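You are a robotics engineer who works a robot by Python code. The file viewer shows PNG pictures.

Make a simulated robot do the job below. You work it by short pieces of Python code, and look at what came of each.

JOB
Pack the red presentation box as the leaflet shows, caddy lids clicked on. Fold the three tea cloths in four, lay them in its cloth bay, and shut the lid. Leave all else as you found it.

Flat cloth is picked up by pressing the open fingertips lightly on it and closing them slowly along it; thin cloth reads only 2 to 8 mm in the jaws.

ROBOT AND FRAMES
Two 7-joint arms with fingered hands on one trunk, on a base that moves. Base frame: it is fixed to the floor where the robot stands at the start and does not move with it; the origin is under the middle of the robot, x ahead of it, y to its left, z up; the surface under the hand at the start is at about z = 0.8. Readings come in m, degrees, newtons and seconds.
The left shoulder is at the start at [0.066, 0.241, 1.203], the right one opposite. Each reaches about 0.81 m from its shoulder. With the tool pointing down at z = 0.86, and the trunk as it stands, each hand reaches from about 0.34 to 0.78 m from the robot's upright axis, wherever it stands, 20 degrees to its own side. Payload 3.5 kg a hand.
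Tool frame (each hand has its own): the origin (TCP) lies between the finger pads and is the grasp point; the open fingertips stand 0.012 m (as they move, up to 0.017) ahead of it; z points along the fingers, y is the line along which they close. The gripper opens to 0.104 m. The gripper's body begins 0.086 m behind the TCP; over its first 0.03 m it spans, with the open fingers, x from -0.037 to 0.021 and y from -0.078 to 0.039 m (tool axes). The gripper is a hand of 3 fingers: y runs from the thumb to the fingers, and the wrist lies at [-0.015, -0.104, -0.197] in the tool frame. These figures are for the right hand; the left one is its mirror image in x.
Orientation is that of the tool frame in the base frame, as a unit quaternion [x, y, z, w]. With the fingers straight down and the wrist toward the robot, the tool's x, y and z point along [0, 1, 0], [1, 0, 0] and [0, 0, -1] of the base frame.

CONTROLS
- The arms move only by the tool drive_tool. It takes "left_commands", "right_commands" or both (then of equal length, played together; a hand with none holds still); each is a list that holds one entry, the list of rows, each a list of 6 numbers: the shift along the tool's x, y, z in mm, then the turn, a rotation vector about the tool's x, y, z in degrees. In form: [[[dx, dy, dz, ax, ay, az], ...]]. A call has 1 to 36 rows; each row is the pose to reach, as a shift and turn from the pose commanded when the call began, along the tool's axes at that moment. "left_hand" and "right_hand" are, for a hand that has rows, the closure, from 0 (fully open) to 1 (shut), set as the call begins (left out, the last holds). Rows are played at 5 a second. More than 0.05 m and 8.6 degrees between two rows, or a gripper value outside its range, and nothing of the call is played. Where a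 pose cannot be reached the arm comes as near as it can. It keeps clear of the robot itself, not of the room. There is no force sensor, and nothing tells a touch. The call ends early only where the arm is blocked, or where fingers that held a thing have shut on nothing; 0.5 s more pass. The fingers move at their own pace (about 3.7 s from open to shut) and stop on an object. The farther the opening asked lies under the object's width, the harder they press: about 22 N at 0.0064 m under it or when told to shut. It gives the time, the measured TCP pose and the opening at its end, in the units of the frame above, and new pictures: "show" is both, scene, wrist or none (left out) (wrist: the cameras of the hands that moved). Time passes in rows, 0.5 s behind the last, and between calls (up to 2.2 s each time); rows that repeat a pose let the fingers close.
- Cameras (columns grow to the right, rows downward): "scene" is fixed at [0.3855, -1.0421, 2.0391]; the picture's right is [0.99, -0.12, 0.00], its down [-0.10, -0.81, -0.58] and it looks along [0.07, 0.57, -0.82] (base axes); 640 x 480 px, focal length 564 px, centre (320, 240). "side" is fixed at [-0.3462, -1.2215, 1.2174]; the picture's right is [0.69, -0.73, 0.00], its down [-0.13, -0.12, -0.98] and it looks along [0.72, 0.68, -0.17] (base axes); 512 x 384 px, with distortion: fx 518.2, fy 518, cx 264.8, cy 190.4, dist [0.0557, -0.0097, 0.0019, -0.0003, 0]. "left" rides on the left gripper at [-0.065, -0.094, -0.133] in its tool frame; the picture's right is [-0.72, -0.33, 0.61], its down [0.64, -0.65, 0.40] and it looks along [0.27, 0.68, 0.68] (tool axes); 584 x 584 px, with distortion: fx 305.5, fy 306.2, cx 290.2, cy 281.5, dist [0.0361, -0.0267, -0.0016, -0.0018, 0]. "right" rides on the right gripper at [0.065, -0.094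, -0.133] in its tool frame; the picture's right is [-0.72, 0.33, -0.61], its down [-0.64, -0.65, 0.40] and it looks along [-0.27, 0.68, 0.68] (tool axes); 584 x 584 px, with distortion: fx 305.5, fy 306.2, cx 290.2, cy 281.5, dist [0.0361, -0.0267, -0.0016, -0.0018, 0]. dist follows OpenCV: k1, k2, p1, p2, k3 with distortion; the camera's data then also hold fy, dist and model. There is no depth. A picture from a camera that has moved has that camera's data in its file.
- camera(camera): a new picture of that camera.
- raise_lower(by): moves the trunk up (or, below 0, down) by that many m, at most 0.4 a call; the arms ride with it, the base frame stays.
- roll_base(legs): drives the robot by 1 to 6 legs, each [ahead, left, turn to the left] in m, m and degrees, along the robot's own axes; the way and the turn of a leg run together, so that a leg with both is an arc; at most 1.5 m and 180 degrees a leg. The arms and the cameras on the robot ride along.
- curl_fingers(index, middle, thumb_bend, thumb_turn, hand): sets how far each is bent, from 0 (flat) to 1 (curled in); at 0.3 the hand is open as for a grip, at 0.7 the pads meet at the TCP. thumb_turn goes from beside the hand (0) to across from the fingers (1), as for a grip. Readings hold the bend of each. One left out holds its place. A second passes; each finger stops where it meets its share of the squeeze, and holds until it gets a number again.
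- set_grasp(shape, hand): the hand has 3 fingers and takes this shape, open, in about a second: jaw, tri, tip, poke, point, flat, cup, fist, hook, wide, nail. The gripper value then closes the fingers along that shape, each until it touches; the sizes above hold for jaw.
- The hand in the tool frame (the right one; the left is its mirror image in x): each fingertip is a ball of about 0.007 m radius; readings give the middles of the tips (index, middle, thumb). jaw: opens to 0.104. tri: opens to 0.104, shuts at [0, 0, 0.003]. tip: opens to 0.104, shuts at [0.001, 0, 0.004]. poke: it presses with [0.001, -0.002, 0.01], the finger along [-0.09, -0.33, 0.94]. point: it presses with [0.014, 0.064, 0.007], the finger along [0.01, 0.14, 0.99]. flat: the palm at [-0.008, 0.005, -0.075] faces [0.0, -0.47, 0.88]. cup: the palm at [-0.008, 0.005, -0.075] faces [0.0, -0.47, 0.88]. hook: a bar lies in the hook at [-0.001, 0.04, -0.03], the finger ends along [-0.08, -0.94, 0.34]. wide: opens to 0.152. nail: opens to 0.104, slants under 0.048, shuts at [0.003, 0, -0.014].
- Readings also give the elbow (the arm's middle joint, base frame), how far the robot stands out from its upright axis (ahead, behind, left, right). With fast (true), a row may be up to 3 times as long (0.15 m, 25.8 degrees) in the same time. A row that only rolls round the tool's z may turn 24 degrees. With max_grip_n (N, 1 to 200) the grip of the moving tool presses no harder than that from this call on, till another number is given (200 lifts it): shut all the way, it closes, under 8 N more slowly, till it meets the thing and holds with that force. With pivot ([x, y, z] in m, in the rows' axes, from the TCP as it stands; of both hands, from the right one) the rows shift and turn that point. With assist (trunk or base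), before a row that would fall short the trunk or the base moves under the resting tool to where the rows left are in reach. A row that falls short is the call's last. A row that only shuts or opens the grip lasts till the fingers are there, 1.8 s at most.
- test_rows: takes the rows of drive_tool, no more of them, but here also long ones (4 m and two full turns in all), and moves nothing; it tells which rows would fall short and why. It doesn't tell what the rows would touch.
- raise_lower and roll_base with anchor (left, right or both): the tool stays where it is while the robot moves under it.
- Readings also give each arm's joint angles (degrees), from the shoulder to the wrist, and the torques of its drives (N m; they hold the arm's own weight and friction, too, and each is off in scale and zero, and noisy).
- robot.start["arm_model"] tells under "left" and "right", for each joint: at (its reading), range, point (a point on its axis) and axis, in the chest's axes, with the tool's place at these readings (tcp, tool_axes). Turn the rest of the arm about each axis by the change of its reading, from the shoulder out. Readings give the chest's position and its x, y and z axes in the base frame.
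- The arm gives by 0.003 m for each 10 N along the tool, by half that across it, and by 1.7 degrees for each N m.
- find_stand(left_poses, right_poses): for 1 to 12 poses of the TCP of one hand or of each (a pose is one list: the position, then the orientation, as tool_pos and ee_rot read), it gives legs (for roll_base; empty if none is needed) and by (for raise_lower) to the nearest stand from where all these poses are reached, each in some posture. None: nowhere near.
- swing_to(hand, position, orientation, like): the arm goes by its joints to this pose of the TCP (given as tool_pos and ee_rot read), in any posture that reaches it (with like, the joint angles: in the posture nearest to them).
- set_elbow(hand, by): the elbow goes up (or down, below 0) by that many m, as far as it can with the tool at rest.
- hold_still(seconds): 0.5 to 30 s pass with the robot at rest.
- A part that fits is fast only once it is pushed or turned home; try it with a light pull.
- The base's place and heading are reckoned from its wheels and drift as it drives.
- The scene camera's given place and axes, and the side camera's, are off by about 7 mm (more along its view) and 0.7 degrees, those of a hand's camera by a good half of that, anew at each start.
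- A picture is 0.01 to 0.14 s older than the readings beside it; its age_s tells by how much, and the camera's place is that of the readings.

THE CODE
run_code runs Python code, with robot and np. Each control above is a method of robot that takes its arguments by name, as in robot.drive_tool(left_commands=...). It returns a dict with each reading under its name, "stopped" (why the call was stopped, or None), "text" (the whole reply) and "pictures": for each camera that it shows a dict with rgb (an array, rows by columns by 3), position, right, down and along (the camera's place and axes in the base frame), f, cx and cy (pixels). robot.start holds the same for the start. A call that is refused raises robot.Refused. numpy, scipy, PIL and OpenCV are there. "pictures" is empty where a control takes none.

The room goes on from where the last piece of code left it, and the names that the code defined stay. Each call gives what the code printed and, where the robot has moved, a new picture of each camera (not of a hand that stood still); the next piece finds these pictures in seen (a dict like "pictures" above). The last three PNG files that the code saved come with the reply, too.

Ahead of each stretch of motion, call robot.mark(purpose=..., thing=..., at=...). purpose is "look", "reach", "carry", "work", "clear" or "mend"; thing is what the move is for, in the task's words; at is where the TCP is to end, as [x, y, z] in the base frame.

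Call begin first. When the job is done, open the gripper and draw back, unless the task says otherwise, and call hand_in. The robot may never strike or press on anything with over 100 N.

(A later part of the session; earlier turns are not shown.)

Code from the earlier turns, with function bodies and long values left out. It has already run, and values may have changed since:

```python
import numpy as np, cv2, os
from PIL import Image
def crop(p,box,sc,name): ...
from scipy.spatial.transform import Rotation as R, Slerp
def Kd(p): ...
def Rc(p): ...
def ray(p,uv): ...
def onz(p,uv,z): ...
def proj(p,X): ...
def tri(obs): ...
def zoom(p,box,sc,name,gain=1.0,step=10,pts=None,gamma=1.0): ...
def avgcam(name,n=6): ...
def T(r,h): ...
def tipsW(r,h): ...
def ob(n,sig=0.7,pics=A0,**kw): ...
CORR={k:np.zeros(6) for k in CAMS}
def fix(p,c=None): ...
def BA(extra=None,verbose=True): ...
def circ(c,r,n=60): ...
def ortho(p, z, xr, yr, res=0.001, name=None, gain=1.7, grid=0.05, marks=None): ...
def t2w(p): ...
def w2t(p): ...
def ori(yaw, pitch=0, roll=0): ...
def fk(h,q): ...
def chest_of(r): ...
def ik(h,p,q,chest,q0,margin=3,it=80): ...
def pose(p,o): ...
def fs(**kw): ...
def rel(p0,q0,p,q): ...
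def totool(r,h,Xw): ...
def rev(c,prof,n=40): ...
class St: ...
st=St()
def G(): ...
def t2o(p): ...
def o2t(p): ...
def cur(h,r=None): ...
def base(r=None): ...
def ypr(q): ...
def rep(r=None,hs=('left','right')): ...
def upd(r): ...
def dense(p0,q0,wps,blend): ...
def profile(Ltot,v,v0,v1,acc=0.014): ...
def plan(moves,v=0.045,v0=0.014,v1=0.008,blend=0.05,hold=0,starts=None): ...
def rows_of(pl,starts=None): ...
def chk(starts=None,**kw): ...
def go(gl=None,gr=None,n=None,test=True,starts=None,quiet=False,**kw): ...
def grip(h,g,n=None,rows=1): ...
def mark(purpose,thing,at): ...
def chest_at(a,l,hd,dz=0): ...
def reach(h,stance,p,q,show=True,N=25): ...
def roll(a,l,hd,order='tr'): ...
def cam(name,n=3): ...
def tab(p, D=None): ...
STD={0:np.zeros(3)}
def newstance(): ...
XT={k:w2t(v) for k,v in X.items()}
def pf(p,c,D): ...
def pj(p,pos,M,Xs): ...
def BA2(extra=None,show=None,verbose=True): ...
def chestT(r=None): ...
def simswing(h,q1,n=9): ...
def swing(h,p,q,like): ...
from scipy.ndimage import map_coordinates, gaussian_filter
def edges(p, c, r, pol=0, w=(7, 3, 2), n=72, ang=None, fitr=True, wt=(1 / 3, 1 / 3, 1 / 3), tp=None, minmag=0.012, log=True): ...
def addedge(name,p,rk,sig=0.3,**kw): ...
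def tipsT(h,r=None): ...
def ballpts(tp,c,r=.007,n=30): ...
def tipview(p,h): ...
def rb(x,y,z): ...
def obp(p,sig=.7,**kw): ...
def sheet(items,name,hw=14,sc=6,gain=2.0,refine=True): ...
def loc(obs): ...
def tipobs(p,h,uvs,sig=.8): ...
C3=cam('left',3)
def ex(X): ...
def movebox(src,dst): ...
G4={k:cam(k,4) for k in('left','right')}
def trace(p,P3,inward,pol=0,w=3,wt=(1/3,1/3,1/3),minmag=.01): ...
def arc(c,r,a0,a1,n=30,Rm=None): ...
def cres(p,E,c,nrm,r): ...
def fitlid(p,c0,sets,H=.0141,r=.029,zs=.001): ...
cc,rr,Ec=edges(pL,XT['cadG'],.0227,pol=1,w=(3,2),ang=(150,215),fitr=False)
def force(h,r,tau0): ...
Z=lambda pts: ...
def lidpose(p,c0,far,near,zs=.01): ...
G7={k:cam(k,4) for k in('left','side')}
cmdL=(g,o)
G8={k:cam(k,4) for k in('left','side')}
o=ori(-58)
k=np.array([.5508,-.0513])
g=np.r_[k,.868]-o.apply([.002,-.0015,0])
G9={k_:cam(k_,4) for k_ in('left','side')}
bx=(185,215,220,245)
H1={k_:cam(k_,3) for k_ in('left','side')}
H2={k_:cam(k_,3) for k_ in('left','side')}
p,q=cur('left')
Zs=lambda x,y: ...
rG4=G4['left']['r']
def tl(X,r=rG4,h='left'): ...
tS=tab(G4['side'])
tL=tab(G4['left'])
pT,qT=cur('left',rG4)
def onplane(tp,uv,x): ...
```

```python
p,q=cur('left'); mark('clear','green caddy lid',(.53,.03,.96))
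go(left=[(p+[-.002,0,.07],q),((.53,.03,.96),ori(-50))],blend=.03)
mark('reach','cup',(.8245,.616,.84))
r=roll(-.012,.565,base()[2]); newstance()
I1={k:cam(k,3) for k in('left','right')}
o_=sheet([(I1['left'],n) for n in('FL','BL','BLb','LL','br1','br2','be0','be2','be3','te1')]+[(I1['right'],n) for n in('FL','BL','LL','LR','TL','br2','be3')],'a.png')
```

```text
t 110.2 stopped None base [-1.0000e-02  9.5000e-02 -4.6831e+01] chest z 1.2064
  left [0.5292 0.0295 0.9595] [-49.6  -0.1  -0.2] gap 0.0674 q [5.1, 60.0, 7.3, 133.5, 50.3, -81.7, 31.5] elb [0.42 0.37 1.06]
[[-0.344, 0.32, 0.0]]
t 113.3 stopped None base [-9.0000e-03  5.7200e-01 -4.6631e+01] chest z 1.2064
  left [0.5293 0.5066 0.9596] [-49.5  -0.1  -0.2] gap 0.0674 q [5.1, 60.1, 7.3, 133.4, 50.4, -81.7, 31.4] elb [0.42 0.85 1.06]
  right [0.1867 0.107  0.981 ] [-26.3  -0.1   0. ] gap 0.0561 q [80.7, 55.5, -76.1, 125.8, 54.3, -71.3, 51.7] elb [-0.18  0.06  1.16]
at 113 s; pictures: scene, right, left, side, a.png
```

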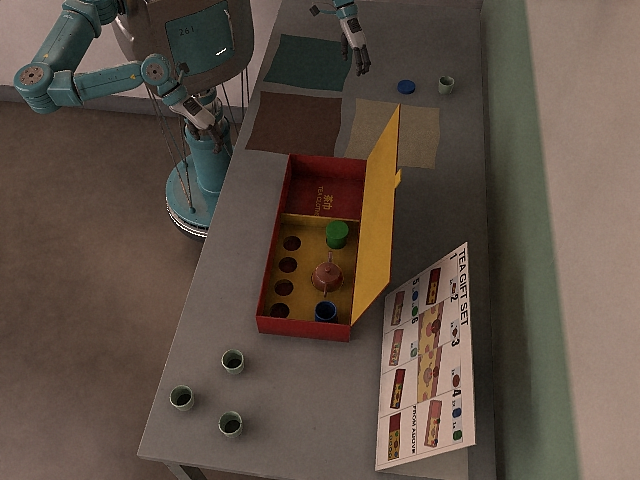

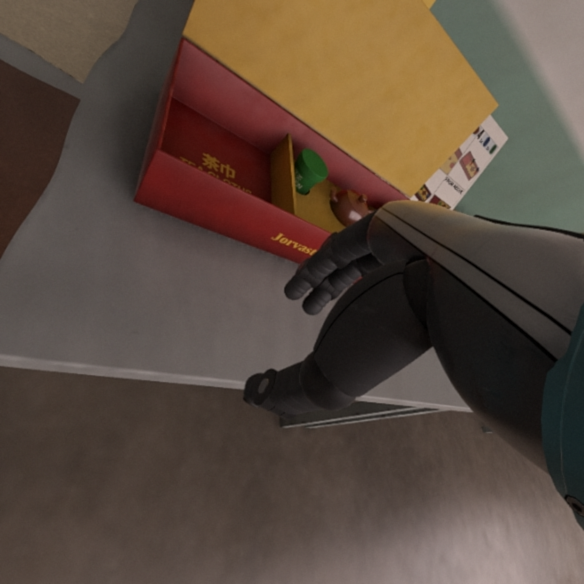

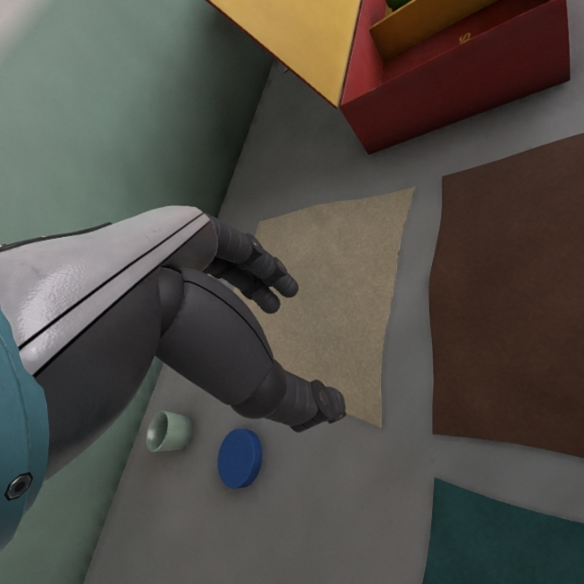

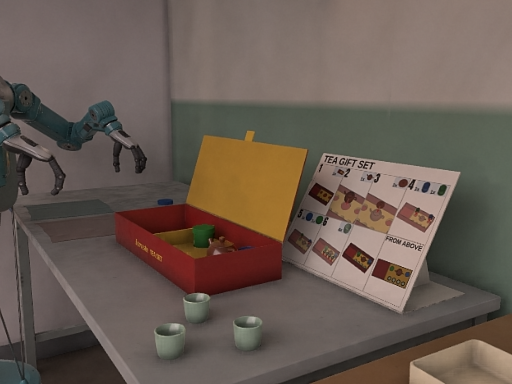

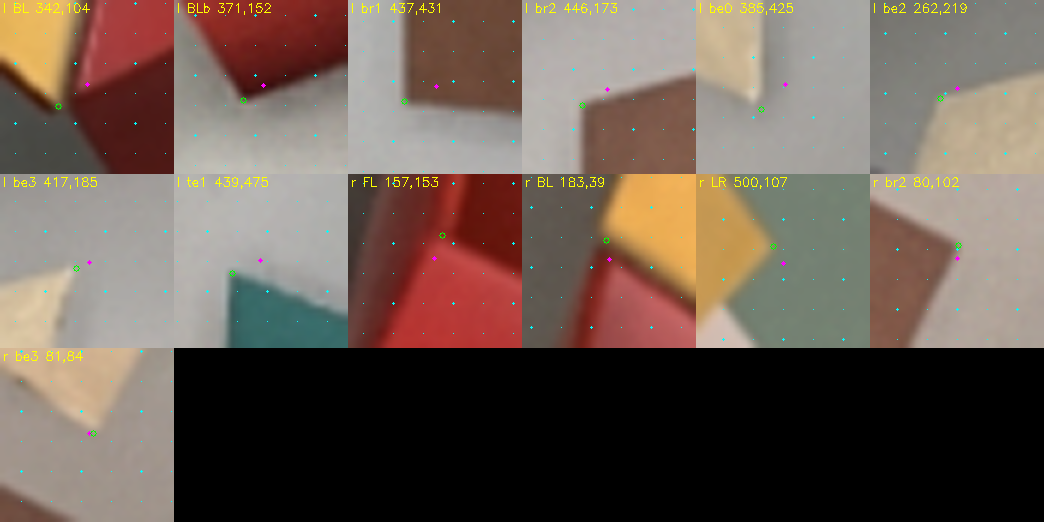

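```python
def locs(P,o_,**kw): loc([(P[c],n,o_[(c,n)]) for c,ns in kw.items() for n in ns])
locs(I1,o_,left=('BLb','br1','br2','be0','be2','te1'),right=('LR','br2'))
def handsph(h,d):
    # d: tips' half-offset from the 0.048-gap shape; right-hand axes
    T_=[(0,-.035-d,.003,.007),(0,-.043-.8*d,-.019,.0085),(0,-.044-.5*d,-.04,.009),(0,-.044-.3*d,-.052,.011),(0,-.04,-.08,.015)]
    I_=[(.006,.030+d,.004,.007),(.007,.037+.85*d,-.010,.007),(.008,.039+.55*d,-.036,.008),(.008,.028,-.08,.009)]
    M_=[(-.011,.031+d,.004,.007),(-.012,.044+.85*d,-.008,.007),(-.013,.052+.55*d,-.035,.009),(-.014,.035,-.08,.009)]
    S_=np.vstack([np.linspace(a,b,4) for C in(T_,I_,M_) for a,b in zip(C[:-1],C[1:])])
    if h=='left': S_[:,0]*=-1
    return S_
def clearance(h,p,q,d,cups=(),det=False):
    S_=handsph(h,d); W=p+q.apply(S_[:,:3]); r=S_[:,3]
    u=(XT['h1']-XT['h4'])[:2];u/=np.linalg.norm(u);v=np.array([u[1],-u[0]])
    A=(W[:,:2]-XT['FR'][:2])@v;L=(W[:,:2]-XT['FR'][:2])@u;z=W[:,2]; up=np.maximum(z-.8865,0)
    cl={'front':np.hypot(np.maximum(A-.004,0),up)-r,'right':np.hypot(np.maximum(L-.004,0),up)-r,'back':(.2145+up*.327-A)-r,'plate':z-.8212-r,
        'div':np.hypot(np.maximum(np.abs(L-.3225)-.002,0),np.maximum(z-.8596,0))-r,
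        'pot':np.linalg.norm((W-np.r_[XT['hP'][:2],.826]),axis=1)-.041-r}
    for n in cups:
        rr,zt=(.029,.871) if n in('hG','hB') else (.025,.8465)
        cl[n]=np.hypot(np.maximum(np.linalg.norm(W[:,:2]-XT[n][:2],axis=1)-rr,0),np.maximum(z-zt,0))-r
    cl={k:round(float(v.min())*1000,1) for k,v in cl.items()}
    return cl if det else min(cl.values())
def cupgrip(h,hole,yaw,pitch,depth,roll=0):
    q=ori(yaw,pitch,roll); c=np.r_[XT[hole][:2],.846-depth]
    return c-q.apply([.0015 if h=='left' else -.0015,-.0028,.0035]),q
for h,hole,cups,yr in [('left','h1',(),(-110,-40)),('left','h1',('h2',),(-110,-20)),('right','h4',(),(20,110)),('right','h4',('h3',),(20,110)),('right','h3',('h4',),(20,110)),('right','h3',('h2',),(20,110)),('right','h2',('h1','h3'),(20,110)),('right','h2',('h3',),(20,110))]:
    for pitch in (0,-8):
        best=max(((clearance(h,*cupgrip(h,hole,yw,pitch,.009),-.0015,cups+('hG','hB')),yw) for yw in range(yr[0],yr[1]+1,2)))
        print(h,hole,cups,'pitch',pitch,best,clearance(h,*cupgrip(h,hole,best[1],pitch,.009),-.0015,cups,True))
```

```text
D [-18.5  17.4] 0.01 res [ 0.1  0.1  0.5 -0.2 -0.1  0.2  0.  -2.   0.7  0.4 -0.1 -0.1 -0.1  0.1
 -1.6 -1.3] base [-1.200e-02  5.710e-01 -4.679e+01]
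left h1 () pitch 0 (8.3, -62) {'front': 9.1, 'right': 200.1, 'back': 127.9, 'plate': 8.3, 'div': 21.7, 'pot': 51.8}
left h1 () pitch -8 (3.8, -44) {'front': 4.4, 'right': 204.8, 'back': 112.9, 'plate': 3.8, 'div': 32.0, 'pot': 44.9}
left h1 ('h2',) pitch 0 (4.0, -54) {'front': 4.4, 'right': 205.1, 'back': 122.3, 'plate': 8.3, 'div': 24.6, 'pot': 51.0, 'h2': 4.0}
left h1 ('h2',) pitch -8 (3.8, -44) {'front': 4.4, 'right': 204.8, 'back': 112.9, 'plate': 3.8, 'div': 32.0, 'pot': 44.9, 'h2': 8.6}
right h4 () pitch 0 (4.1, 58) {'front': 5.3, 'right': 4.1, 'back': 123.3, 'plate': 8.3, 'div': 221.7, 'pot': 57.5}
right h4 () pitch -8 (3.8, 110) {'front': 7.2, 'right': 4.9, 'back': 153.0, 'plate': 3.8, 'div': 200.8, 'pot': 79.3}
right h4 ('h3',) pitch 0 (4.1, 56) {'front': 4.1, 'right': 4.9, 'back': 122.0, 'plate': 8.3, 'div': 222.7, 'pot': 57.6, 'h3': 4.1}
right h4 ('h3',) pitch -8 (3.8, 52) {'front': 6.9, 'right': 12.4, 'back': 116.4, 'plate': 3.8, 'div': 219.6, 'pot': 50.7, 'h3': 4.9}
right h3 ('h4',) pitch 0 (8.3, 64) {'front': 8.8, 'right': 69.4, 'back': 127.6, 'plate': 8.3, 'div': 149.9, 'pot': 31.5, 'h4': 8.8}
right h3 ('h4',) pitch -8 (3.8, 110) {'front': 7.2, 'right': 73.1, 'back': 153.0, 'plate': 3.8, 'div': 132.7, 'pot': 59.9, 'h4': 6.2}
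right h3 ('h2',) pitch 0 (4.1, 56) {'front': 4.1, 'right': 72.5, 'back': 121.9, 'plate': 8.3, 'div': 154.8, 'pot': 27.4, 'h2': 4.1}
right h3 ('h2',) pitch -8 (3.8, 54) {'front': 7.8, 'right': 79.8, 'back': 117.7, 'plate': 3.8, 'div': 150.8, 'pot': 22.9, 'h2': 3.8}
right h2 ('h1', 'h3') pitch 0 (3.9, 56) {'front': 3.9, 'right': 140.5, 'back': 122.1, 'plate': 8.3, 'div': 87.3, 'pot': 46.9, 'h1': 4.1, 'h3': 13.1}
right h2 ('h1', 'h3') pitch -8 (3.8, 54) {'front': 7.6, 'right': 147.9, 'back': 117.9, 'plate': 3.8, 'div': 82.9, 'pot': 45.0, 'h1': 3.8, 'h3': 15.9}
right h2 ('h3',) pitch 0 (8.3, 64) {'front': 8.6, 'right': 137.4, 'back': 127.7, 'plate': 8.3, 'div': 82.4, 'pot': 51.4, 'h3': 8.8}
right h2 ('h3',) pitch -8 (3.8, 110) {'front': 7.0, 'right': 141.2, 'back': 153.2, 'plate': 3.8, 'div': 64.8, 'pot': 51.5, 'h3': 6.1}
at 113 s; pictures: none, as the robot has not moved
```

```python
k=XT['cup4']; o=ori(-12); g=np.r_[k[:2],.8368]-o.apply([.0015,-.0028,0])
W=[(g+[-.04,-.015,.095],ori(-17)),(g+[0,0,.045],o)]
chk(left=W+[(g,o)],blend=.04)
mark('reach','cup',g)
r=go(left=W,gl=.3,blend=.04)
I2=cam('left',3)
c,rr,E=edges(I2,k,.0249,pol=-1,w=(5,3,2),ang=(-100,100),fitr=False); print(c.round(4),k.round(4),len(E))
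zoom(I2,(270,290,400,420),7,'b.png',2.2,step=0,pts=np.vstack([E,proj(tab(I2),circ(c,.0249,30))]))
```

```text
rows 12 every row is in reach
left fingertips at the last pose, as now bent (base frame): [[0.972, 0.374, 0.833], [0.98, 0.389, 0.833], [0.903, 0.416, 0.834]]
t 116.1 stopped None base [-1.200e-02  5.710e-01 -4.679e+01] chest z 1.2064
  left [0.8276 0.614  0.882 ] [-12.1   0.    0. ] gap 0.0743 q [41.9, 52.2, -7.9, 56.9, 37.4, -61.0, 15.4] elb [0.47 0.75 1.07]
[0.8254 0.6149 0.8422] [0.8252 0.616  0.8422] 67
at 116 s; pictures: scene, left, side, b.png
```

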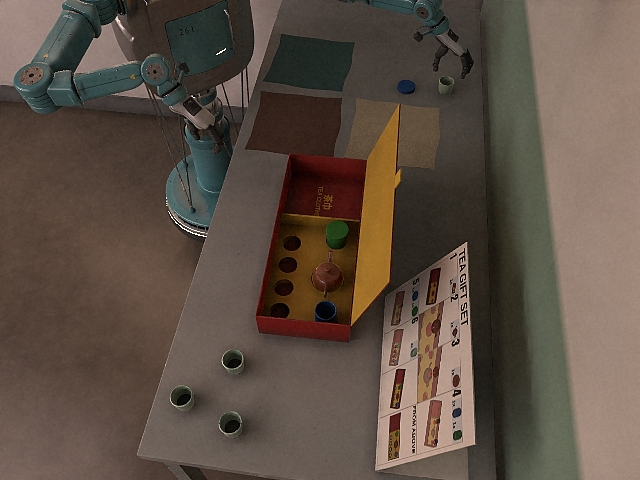

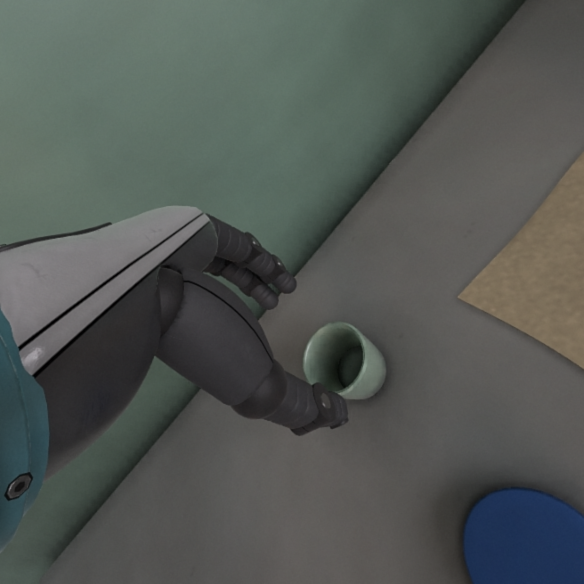

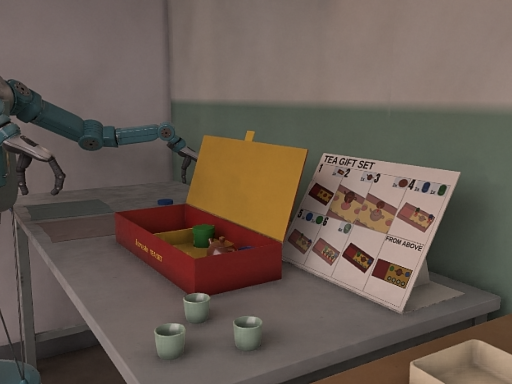

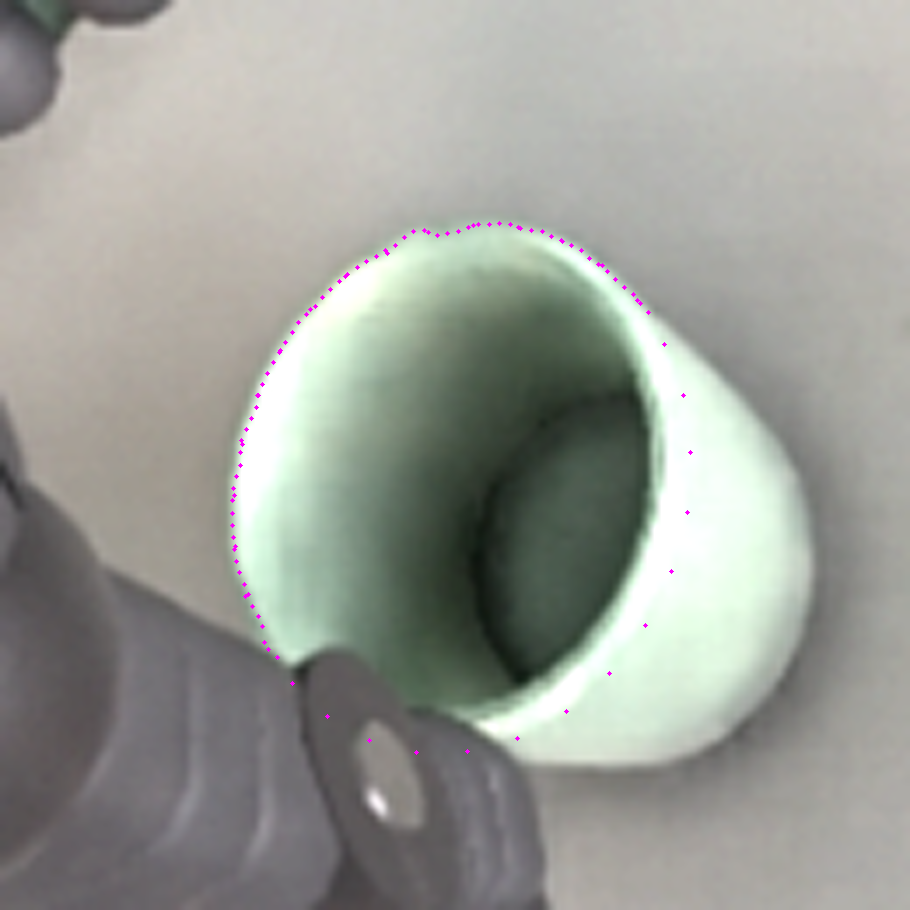

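```python
Image.fromarray(np.hstack([zoom(I2,(295,310,395,410),6,None,1.2,step=0),zoom(C3,(390,105,520,235),4.615,None,1.2,step=0)[:600]])).save('a.png')
I2s=cam('scene',4); zoom(I2s,(230,0,500,200),4,'b.png',1.7,step=0)
```

```text
at 116 s; pictures: a.png, b.png
```

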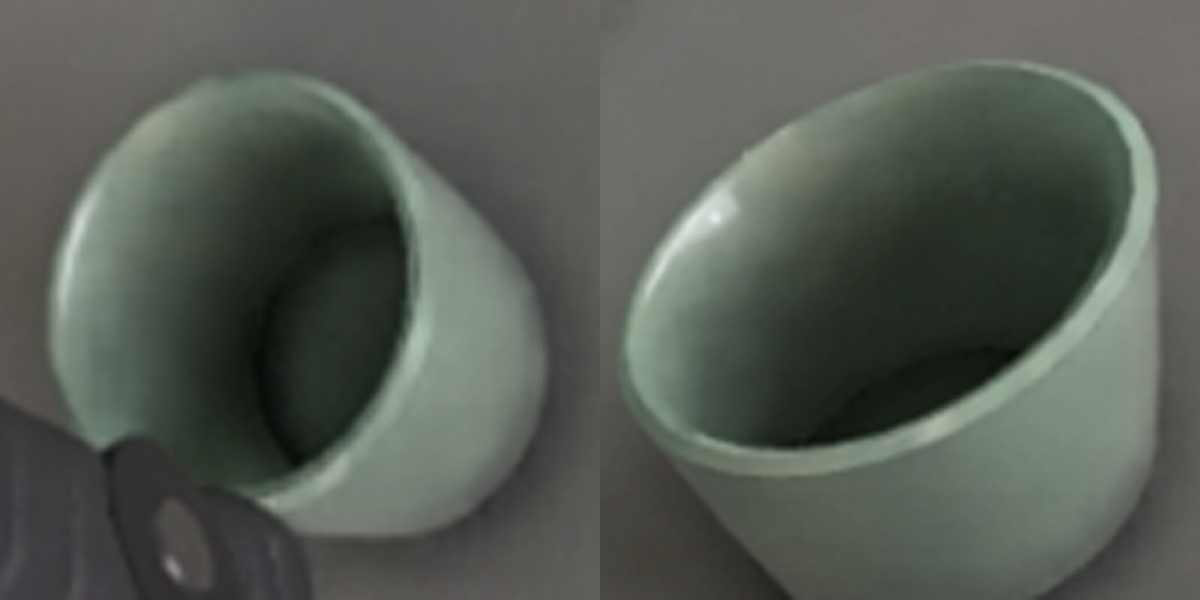

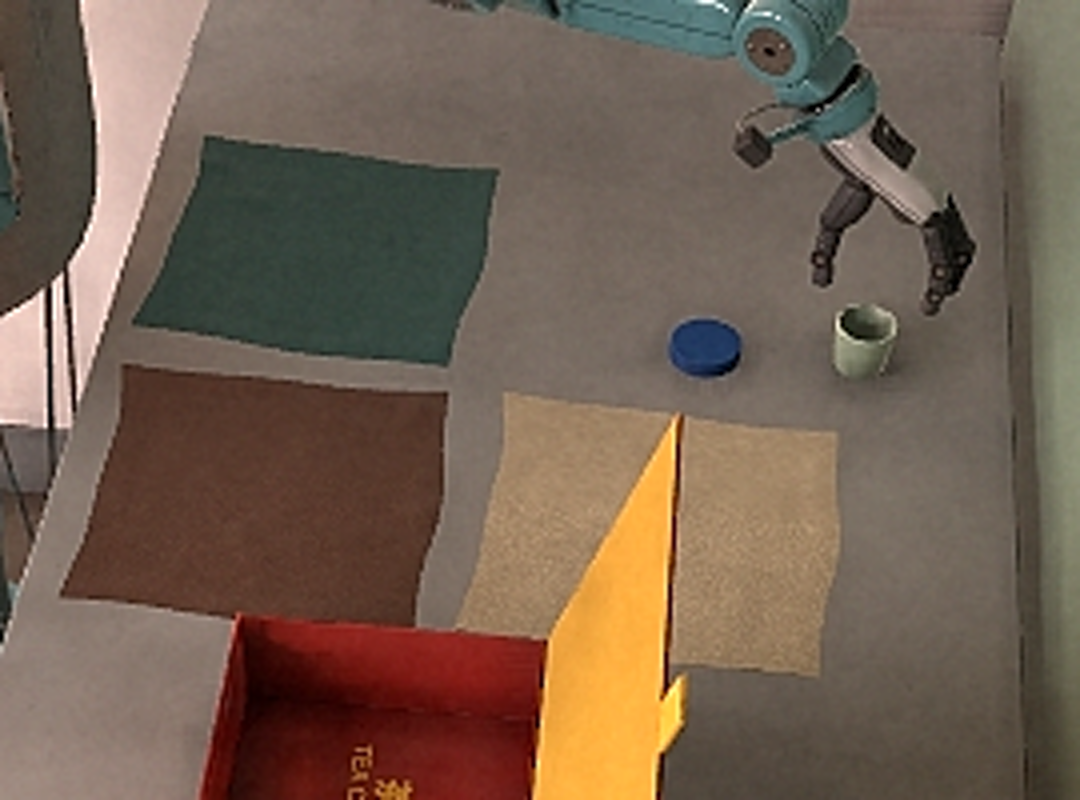

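```python
XT['cup4']=c.copy(); g=np.r_[c[:2],.8368]-o.apply([.0015,-.0025,0])
mark('reach','cup',g)
go(left=[(g+[0,0,.025],o),(g,o)],v=.02,v1=.005,blend=.01)
r=grip('left',.72,n=9)
I3=cam('left',3); p,q=cur('left')
c2,rr,E=edges(I3,c,.0249,pol=-1,w=(4,2),ang=(-110,20),fitr=False); cupTL=q.inv().apply(c2-p); print(c2.round(4),cupTL.round(4),len(E))
assert .033<r['left_finger_gap']<.05
W=[(p+[0,0,.06],q),(rb(.48,.14,.96),ori(base()[2]-45))]
mark('carry','cup',W[-1][0])
r=go(left=W,v0=.007)
I4=cam('left',3)
Image.fromarray(np.hstack([zoom(x,(250,280,380,410),4,None,2,step=0,pts=E) for x in (I3,I4)])).save('a.png')
e=cur('left'); el=o2t(r['left_elbow']); b=base(); v=R.from_euler('z',20-b[2],degrees=True).apply(el-[b[0],b[1],0]); print('elbow after turn',v+[b[0],b[1],0])
reach('right',(b[0],b[1],20),(.697,.6125,.813),ori(15))
```

```text
t 117.3 stopped None base [-1.200e-02  5.710e-01 -4.679e+01] chest z 1.2064
  left [0.8277 0.6129 0.8365] [-11.9   0.    0. ] gap 0.0743 q [41.5, 48.8, -8.6, 50.1, 36.2, -54.1, 13.7] elb [0.46 0.74 1.05]
t 118.9 stopped None base [-1.200e-02  5.710e-01 -4.679e+01] chest z 1.2064
  left [0.8276 0.6128 0.8365] [-11.7   0.    0. ] gap 0.0372 q [41.5, 48.8, -8.6, 50.1, 36.2, -54.1, 13.7] elb [0.46 0.74 1.05]
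  tips [[-0.0054, 0.0241, 0.004], [0.0104, 0.0254, 0.0054], [-0.0006, -0.0307, 0.0035]] [0.56, 0.56, 0.53, 1.0]
[0.8257 0.6151 0.8422] [ 0.0019 -0.0023 -0.0057] 62
t 122.6 stopped None base [-1.200e-02  5.710e-01 -4.679e+01] chest z 1.2064
  left [0.4172 0.3185 0.9603] [-92.   -0.1   0.2] gap 0.037 q [45.5, 34.4, -32.1, 117.2, 54.0, -86.9, 4.8] elb [0.44 0.66 1.02]
elbow after turn [0.0831383  1.02656408 1.017     ]
right (0.697, 0.6125, 0.813) [15.  0.  0.] margin 45 [ 76.  22. -89.  53.  48. -46.  54.] elbow [0.42 0.38 1.1 ] n 24
at 123 s; pictures: scene, left, side, a.png
```

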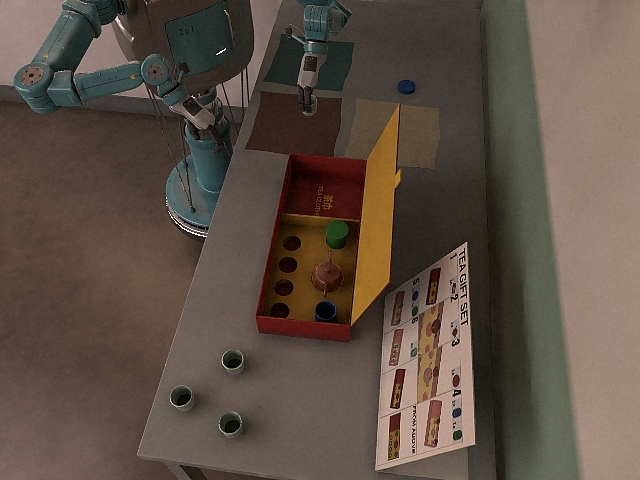

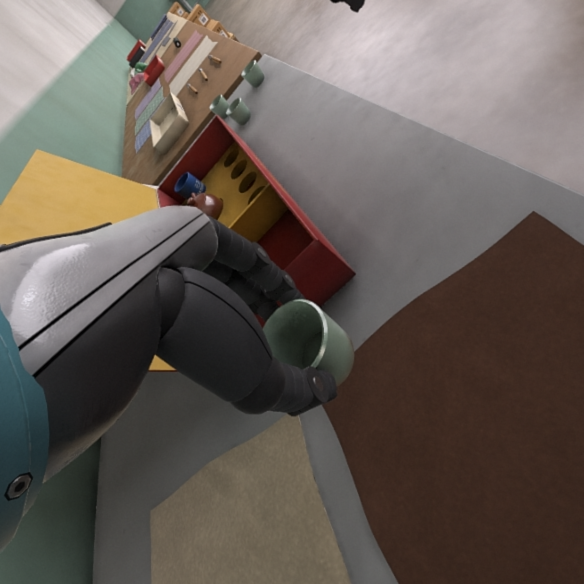

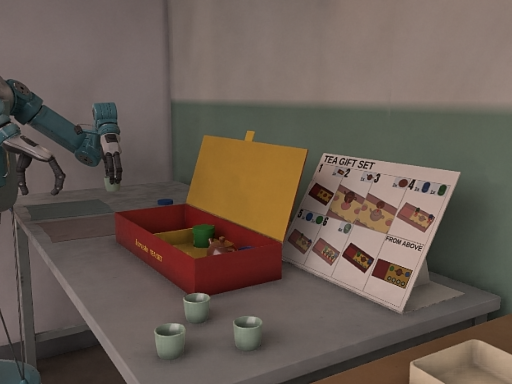

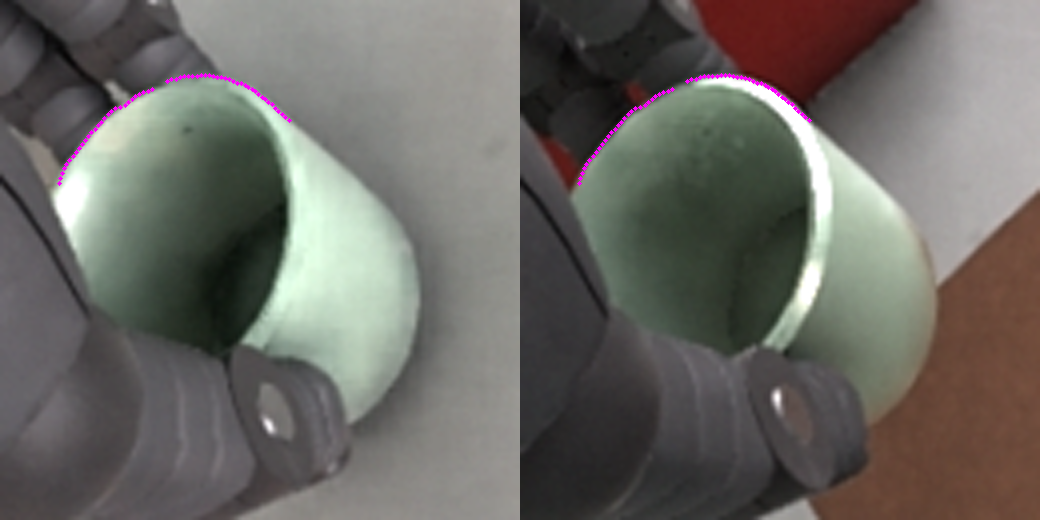

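```python
mark('reach','blue caddy lid',(.697,.6125,.813))
b=base(); r=roll(b[0],b[1],20); newstance()
J1={k:cam(k,3) for k in('left','right')}
def autoloc(P,names,name='a.png',thr=2.0):
    # coarse search over heading and shift on corner strength, then refine
    best=None; D0=st.D.copy(); b=t2o(np.r_[base()[:2],0])[:2]; maps={}
    for c in names:
        im=np.log(P[c]['rgb'].astype(np.float32)+12); m=sum(cv2.cornerMinEigenVal(np.ascontiguousarray(gaussian_filter(im[...,k],.8)),5) for k in range(3))
        maps[c]=gaussian_filter(np.minimum(np.sqrt(np.maximum(m,0)),.03),1.5)
    bt=R.from_euler('z',-D0[2]).apply(np.r_[b-D0[:2],0])
    for dth in np.radians(np.arange(-2.4,2.41,.2)):
        for dx in np.arange(-.015,.0151,.003):
            for dy in np.arange(-.015,.0151,.003):
                th=D0[2]+dth; D=np.r_[b+[dx,dy]-R.from_euler('z',th).apply(bt)[:2],th]; s=0
                for c,ns in names.items():
                    pos,M=pf(P[c],CORR[c],D); uv=pj(P[c],pos,M,np.array([XT[n] for n in ns])); s+=map_coordinates(maps[c],[uv[:,1],uv[:,0]],order=1,cval=0).sum()
                if best is None or s>best[0]: best=(s,D)
    st.D=best[1].copy(); STD[st.stance]=st.D.copy()
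    it=[(P[c],n) for c,ns in names.items() for n in ns]
    o_=sheet(it,name); ok=[(P[c],n,uv) for (c,n),uv in o_.items() if np.linalg.norm(uv-proj(tab(P[c]),XT[n]))<4]
    print('using',[(p['name'][0],n) for p,n,uv in ok]); loc(ok); return sheet(it,name)
o_=autoloc(J1,dict(right=['br1','te1','be0','be1','te2'],left=['te1','te2','br1','be0','be1']))
```

```text
[[0.0, 0.0, 66.7896]]
t 126.0 stopped None base [-1.500e-02  5.710e-01  2.101e+01] chest z 1.2064
  left [0.3797 0.8752 0.9602] [-23.9  -0.2   0.2] gap 0.037 q [45.4, 34.5, -32.0, 117.3, 54.0, -86.8, 4.9] elb [0.07 1.03 1.02]
  right [0.4899 0.5771 0.9808] [41.6 -0.1  0.1] gap 0.0561 q [80.7, 55.5, -76.1, 125.8, 54.3, -71.3, 51.7] elb [0.39 0.22 1.16]
using [('r', 'br1'), ('r', 'te1'), ('r', 'be0'), ('r', 'be1'), ('r', 'te2'), ('l', 'te1'), ('l', 'te2'), ('l', 'br1'), ('l', 'be0'), ('l', 'be1')]
D [-5.8 14.8] 1.32 res [-0.1 -0.5  0.3 -0.6 -0.9  0.2 -0.6  0.8  0.1 -0.5 -0.7  0.   0.7 -0.5
  0.2 -1.2 -0.5 -1.1 -0.2  0.3] base [-1.5000e-02  5.7100e-01  1.9705e+01]
at 126 s; pictures: scene, right, left, side, a.png
```

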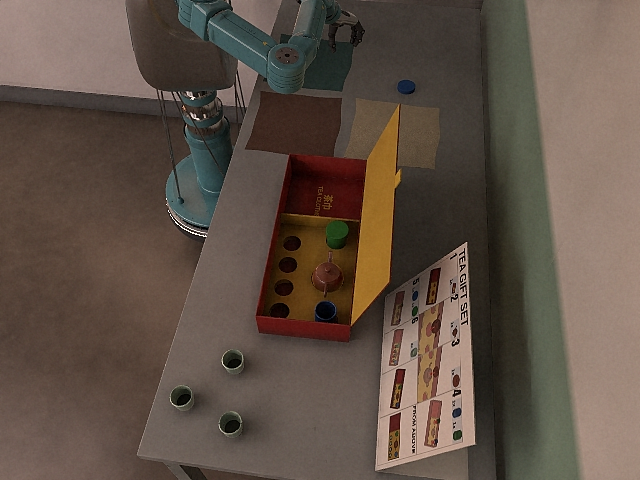

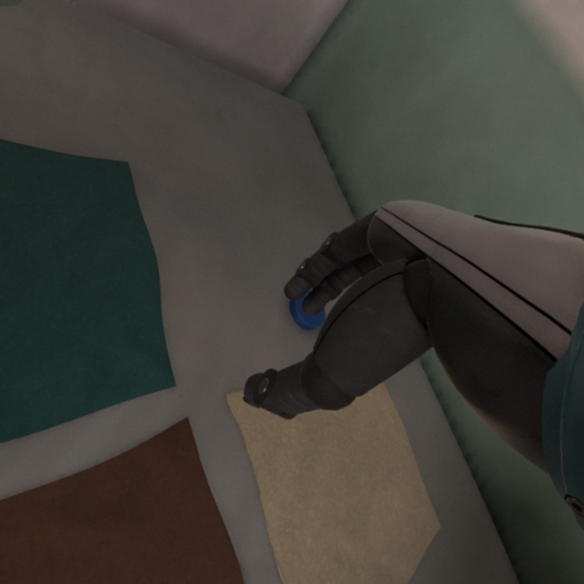

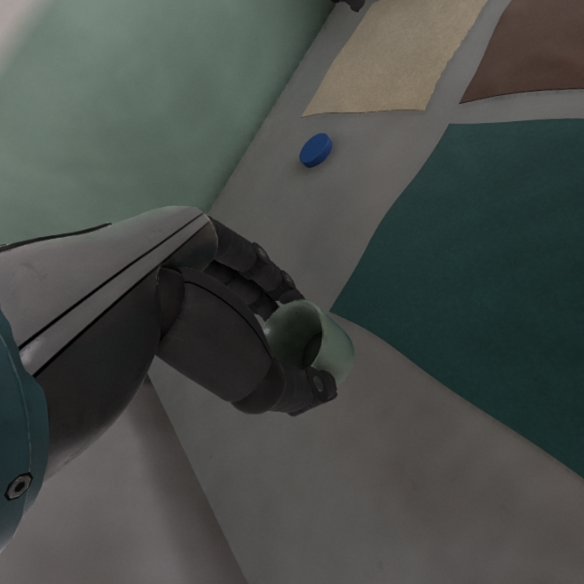

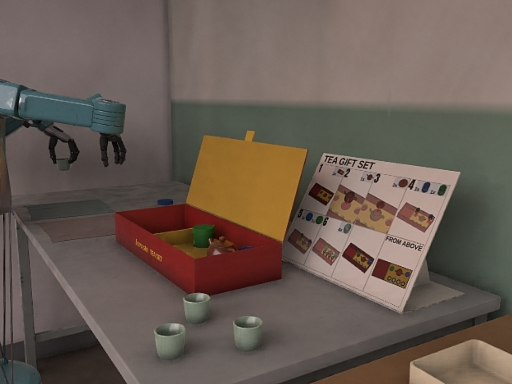

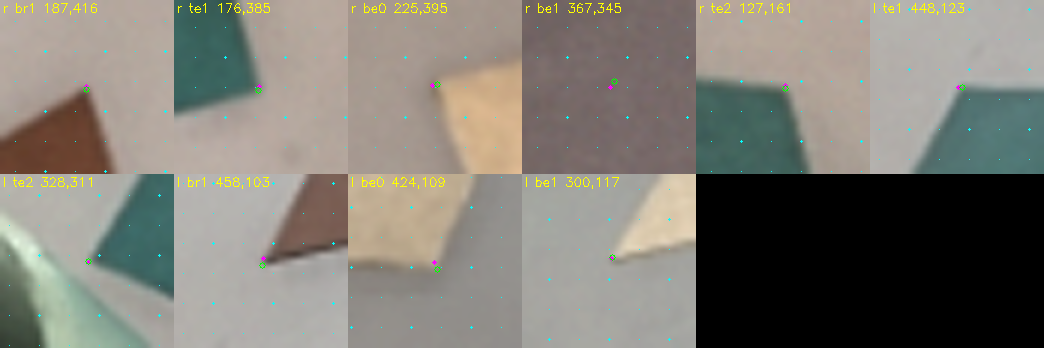

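```python
k=XT['blid']; o=ori(12); g=np.r_[k[:2],.8125]-o.apply([-.002,-.0015,0])
W=[(g+[-.03,-.005,.085],ori(16)),(g+[0,0,.035],o)]
chk(right=W+[(g,o)],blend=.04)
mark('reach','blue caddy lid',g)
r=go(right=W,gr=.24,blend=.04)
J2=cam('right',3)
c,rr,E=edges(J2,np.r_[k[:2],.8142],.029,pol=0,w=(5,3,2),ang=(-60,110),fitr=False); print(c.round(4),k.round(4),len(E))
zoom(J2,(190,285,320,415),7,'b.png',3,step=0,pts=np.vstack([E,proj(tab(J2),np.vstack([circ(c,.029,30),circ(np.r_[c[:2],.8],.029,30)]))]))
for yw in (-35,-25,-15,-5,10,45,55): 
    q=ori(yw); print(yw,clearance('right',np.r_[XT['hB'][:2],.868]-q.apply([-.002,-.0015,0]),q,.006,(),True))
```

```text
rows 10 every row is in reach
right fingertips at the last pose, as now bent (base frame): [[0.853, 0.453, 0.808], [0.852, 0.436, 0.808], [0.782, 0.449, 0.809]]
t 128.1 stopped None base [-1.5000e-02  5.7100e-01  1.9705e+01] chest z 1.2059
  right [0.6988 0.6147 0.8473] [11.9  0.  -0.2] gap 0.0796 q [74.8, 21.9, -78.2, 55.8, 42.0, -55.1, 52.6] elb [0.41 0.38 1.1 ]
[0.6992 0.6117 0.8142] [0.6977 0.6123 0.8132] 68
-35 {'front': 111.0, 'right': -6.3, 'back': 6.8, 'plate': 35.8, 'div': 239.7, 'pot': 51.4}
-25 {'front': 106.5, 'right': 0.6, 'back': 4.2, 'plate': 35.8, 'div': 246.4, 'pot': 57.3}
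-15 {'front': 103.3, 'right': 8.5, 'back': -0.6, 'plate': 35.8, 'div': 253.7, 'pot': 63.7}
-5 {'front': 101.4, 'right': 17.1, 'back': -4.3, 'plate': 35.8, 'div': 261.6, 'pot': 70.2}
10 {'front': 101.1, 'right': 27.3, 'back': -6.8, 'plate': 35.8, 'div': 253.8, 'pot': 68.9}
45 {'front': 112.4, 'right': 1.8, 'back': 2.0, 'plate': 35.8, 'div': 232.7, 'pot': 48.1}
55 {'front': 118.2, 'right': -3.8, 'back': 7.7, 'plate': 35.8, 'div': 228.9, 'pot': 43.5}
at 128 s; pictures: scene, right, side, b.png
```

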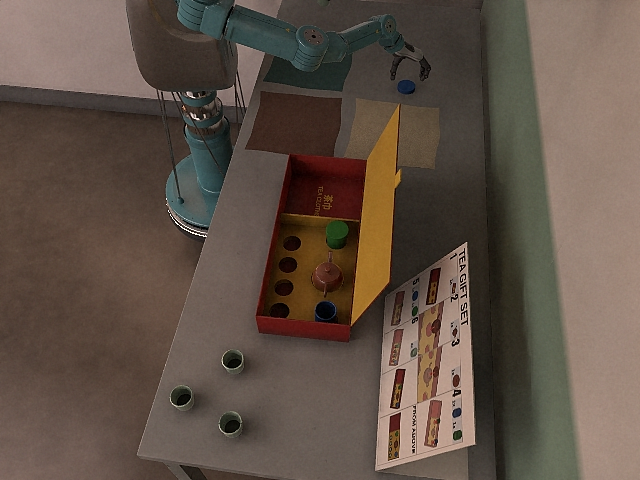

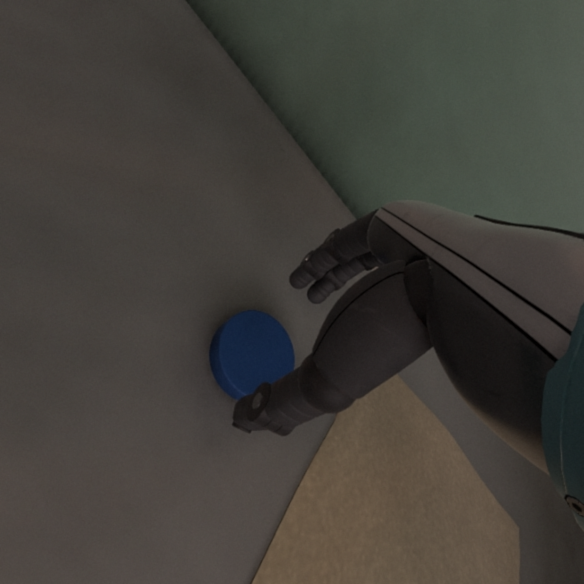

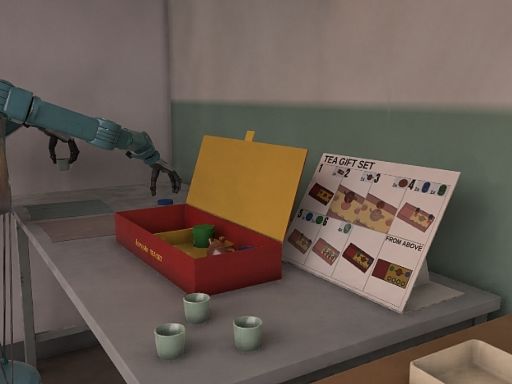

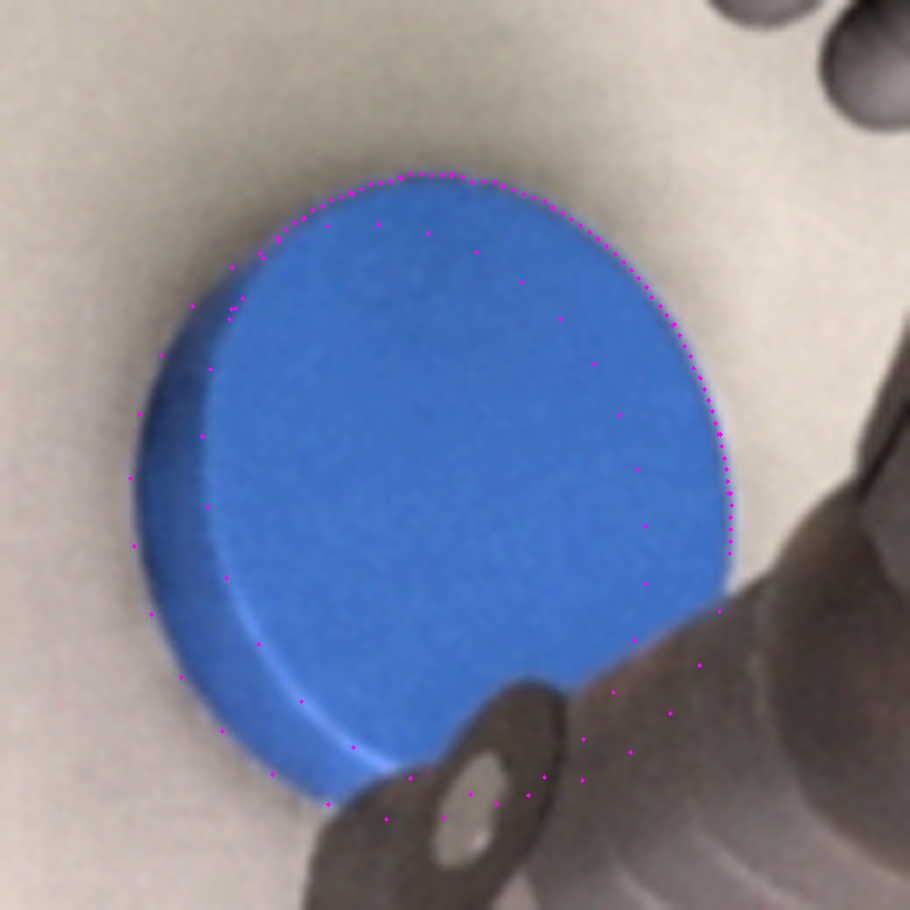

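```python
XT['blid']=c.copy(); g=np.r_[c[:2],.8125]-o.apply([-.002,-.0015,0])
mark('reach','blue caddy lid',g)
go(right=[(g,o)],v=.012,v0=.008,v1=.004)
r=grip('right',.62,n=12)
J3=cam('right',3); p,q=cur('right')
c2,rr,E=edges(J3,c,.029,pol=0,w=(4,2),ang=(0,110),fitr=False); clT=q.inv().apply(c2-p); print(c2.round(4),clT.round(4),len(E))
assert .044<r['right_finger_gap']<.06
W=[(p+[0,0,.06],q),(rb(.50,-.17,.96),ori(base()[2]+30))]
mark('carry','blue caddy lid',W[-1][0])
r=go(right=W,v0=.007); print(r['right_fingertips'])
J4=cam('right',3)
Image.fromarray(np.hstack([zoom(x,(215,270,345,400),4,None,3,step=10,pts=E) for x in (J3,J4)])).save('a.png')
for SB in [(-.08,-.2,0),(-.08,-.25,0),(-.1,-.22,0)]:
    print(SB); reach('right',SB,(.556,-.284,.87),ori(45)); reach('left',SB,(.4345,-.075,.84),ori(-60))
    for n in('cup1','cup2','cup3','h2','h4'): reach('right',SB,tuple(np.r_[XT[n][:2].round(3),.84]),ori(57 if n[0]=='h' else 20))
```

```text
t 129.4 stopped None base [-1.5000e-02  5.7100e-01  1.9705e+01] chest z 1.2059
  right [0.6998 0.6143 0.8129] [12.   0.1 -0.1] gap 0.0796 q [72.0, 19.0, -78.2, 49.3, 40.6, -50.0, 51.6] elb [0.41 0.39 1.08]
t 130.8 stopped None base [-1.5000e-02  5.7100e-01  1.9705e+01] chest z 1.2059
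  right [0.6999 0.6138 0.8128] [12.   0.1 -0.1] gap 0.0506 q [72.0, 19.1, -78.2, 49.4, 40.6, -50.0, 51.7] elb [0.41 0.39 1.08]
  tips [[0.0062, 0.0318, 0.0038], [-0.0115, 0.0317, 0.0039], [0.0002, -0.0349, 0.0036]] [0.52, 0.51, 0.5, 1.0]
[0.7003 0.611  0.8142] [-0.0028 -0.0002 -0.0014] 63
t 133.3 stopped None base [-1.5000e-02  5.7100e-01  1.9705e+01] chest z 1.2069
  right [0.5138 0.5789 0.9606] [50.   0.1 -0.1] gap 0.05 q [79.1, 53.5, -77.0, 116.7, 58.7, -62.2, 36.1] elb [0.39 0.22 1.15]
[[0.0062, 0.0318, 0.0038], [-0.0105, 0.0317, 0.0033], [0.0011, -0.0352, 0.003]]
(-0.08, -0.2, 0)
right (0.556, -0.284, 0.87) [45.  0.  0.] margin 44 [ 81.  21. -88.  61.  83. -43.  -7.] elbow [ 0.27 -0.52  1.12] n 23
left (0.4345, -0.075, 0.84) [-60.   0.   0.] margin 65 [ 69.  42. -81.  93.  76. -44. -12.] elbow [0.2  0.22 1.09] n 22
right (np.float64(0.359), np.float64(-0.425), np.float64(0.84)) [20.  0.  0.] margin 63 [ 59.  64. -81. 123.  32. -52.  54.] elbow [ 0.11 -0.7   1.11] n 22
right (np.float64(0.267), np.float64(-0.525), np.float64(0.84)) [20.  0.  0.] margin 57 [ 43.  90. -77. 133.  24. -33.  56.] elbow [ 0.01 -0.74  1.19] n 24
right (np.float64(0.387), np.float64(-0.566), np.float64(0.84)) [20.  0.  0.] margin 73 [ 34.  74. -49. 107.  60. -39.  15.] elbow [ 0.05 -0.72  1.12] n 22
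right (np.float64(0.436), np.float64(-0.144), np.float64(0.84)) [57.  0.  0.] margin 36 [ 76.  13. -91.  80.  61. -44.  16.] elbow [ 0.26 -0.48  1.09] n 21
right (np.float64(0.439), np.float64(-0.28), np.float64(0.84)) [57.  0.  0.] margin 58 [ 74.  35. -88.  91.  70. -42.   1.] elbow [ 0.23 -0.59  1.1 ] n 22
(-0.08, -0.25, 0)
right (0.556, -0.284, 0.87) [45.  0.  0.] margin 37 [ 81.  14. -87.  56.  79. -43.  -3.] elbow [ 0.27 -0.53  1.12] n 23
left (0.4345, -0.075, 0.84) [-60.   0.   0.] margin 70 [ 66.  48. -77.  92.  82. -45. -22.] elbow [0.18 0.19 1.09] n 22
right (np.float64(0.359), np.float64(-0.425), np.float64(0.84)) [20.  0.  0.] margin 57 [ 67.  55. -90. 123.  28. -58.  64.] elbow [ 0.15 -0.72  1.1 ] n 22
right (np.float64(0.267), np.float64(-0.525), np.float64(0.84)) [20.  0.  0.] margin 68 [  9.  79. -40. 137.  24. -47.  52.] elbow [ 0.01 -0.78  1.13] n 22
right (np.float64(0.387), np.float64(-0.566), np.float64(0.84)) [20.  0.  0.] margin 73 [ 46.  71. -63. 112.  49. -42.  30.] elbow [ 0.07 -0.77  1.12] n 22
right (np.float64(0.436), np.float64(-0.144), np.float64(0.84)) [57.  0.  0.] margin 27 [ 74.   4. -88.  71.  59. -47.  15.] elbow [ 0.26 -0.48  1.08] n 21
right (np.float64(0.439), np.float64(-0.28), np.float64(0.84)) [57.  0.  0.] margin 51 [ 75.  28. -90.  88.  65. -43.   8.] elbow [ 0.25 -0.6   1.1 ] n 22
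(-0.1, -0.22, 0)
right (0.556, -0.284, 0.87) [45.  0.  0.] margin 37 [ 82.  14. -88.  49.  88. -43. -14.] elbow [ 0.25 -0.5   1.12] n 23
left (0.4345, -0.075, 0.84) [-60.   0.   0.] margin 64 [ 71.  41. -82.  87.  83. -44. -20.] elbow [0.19 0.2  1.1 ] n 22
right (np.float64(0.359), np.float64(-0.425), np.float64(0.84)) [20.  0.  0.] margin 61 [ 61.  58. -81. 119.  33. -54.  54.] elbow [ 0.12 -0.7   1.1 ] n 22
right (np.float64(0.267), np.float64(-0.525), np.float64(0.84)) [20.  0.  0.] margin 65 [  8.  82. -36. 132.  31. -41.  46.] elbow [-0.01 -0.76  1.14] n 22
right (np.float64(0.387), np.float64(-0.566), np.float64(0.84)) [20.  0.  0.] margin 76 [ 48.  71. -62. 105.  58. -39.  20.] elbow [ 0.06 -0.74  1.12] n 22
right (np.float64(0.436), np.float64(-0.144), np.float64(0.84)) [57.  0.  0.] margin 31 [ 77.   8. -91.  70.  65. -43.  10.] elbow [ 0.25 -0.47  1.1 ] n 21
right (np.float64(0.439), np.float64(-0.28), np.float64(0.84)) [57.  0.  0.] margin 53 [ 77.  30. -91.  85.  73. -41.  -1.] elbow [ 0.22 -0.59  1.11] n 22
at 133 s; pictures: scene, right, side, a.png
```

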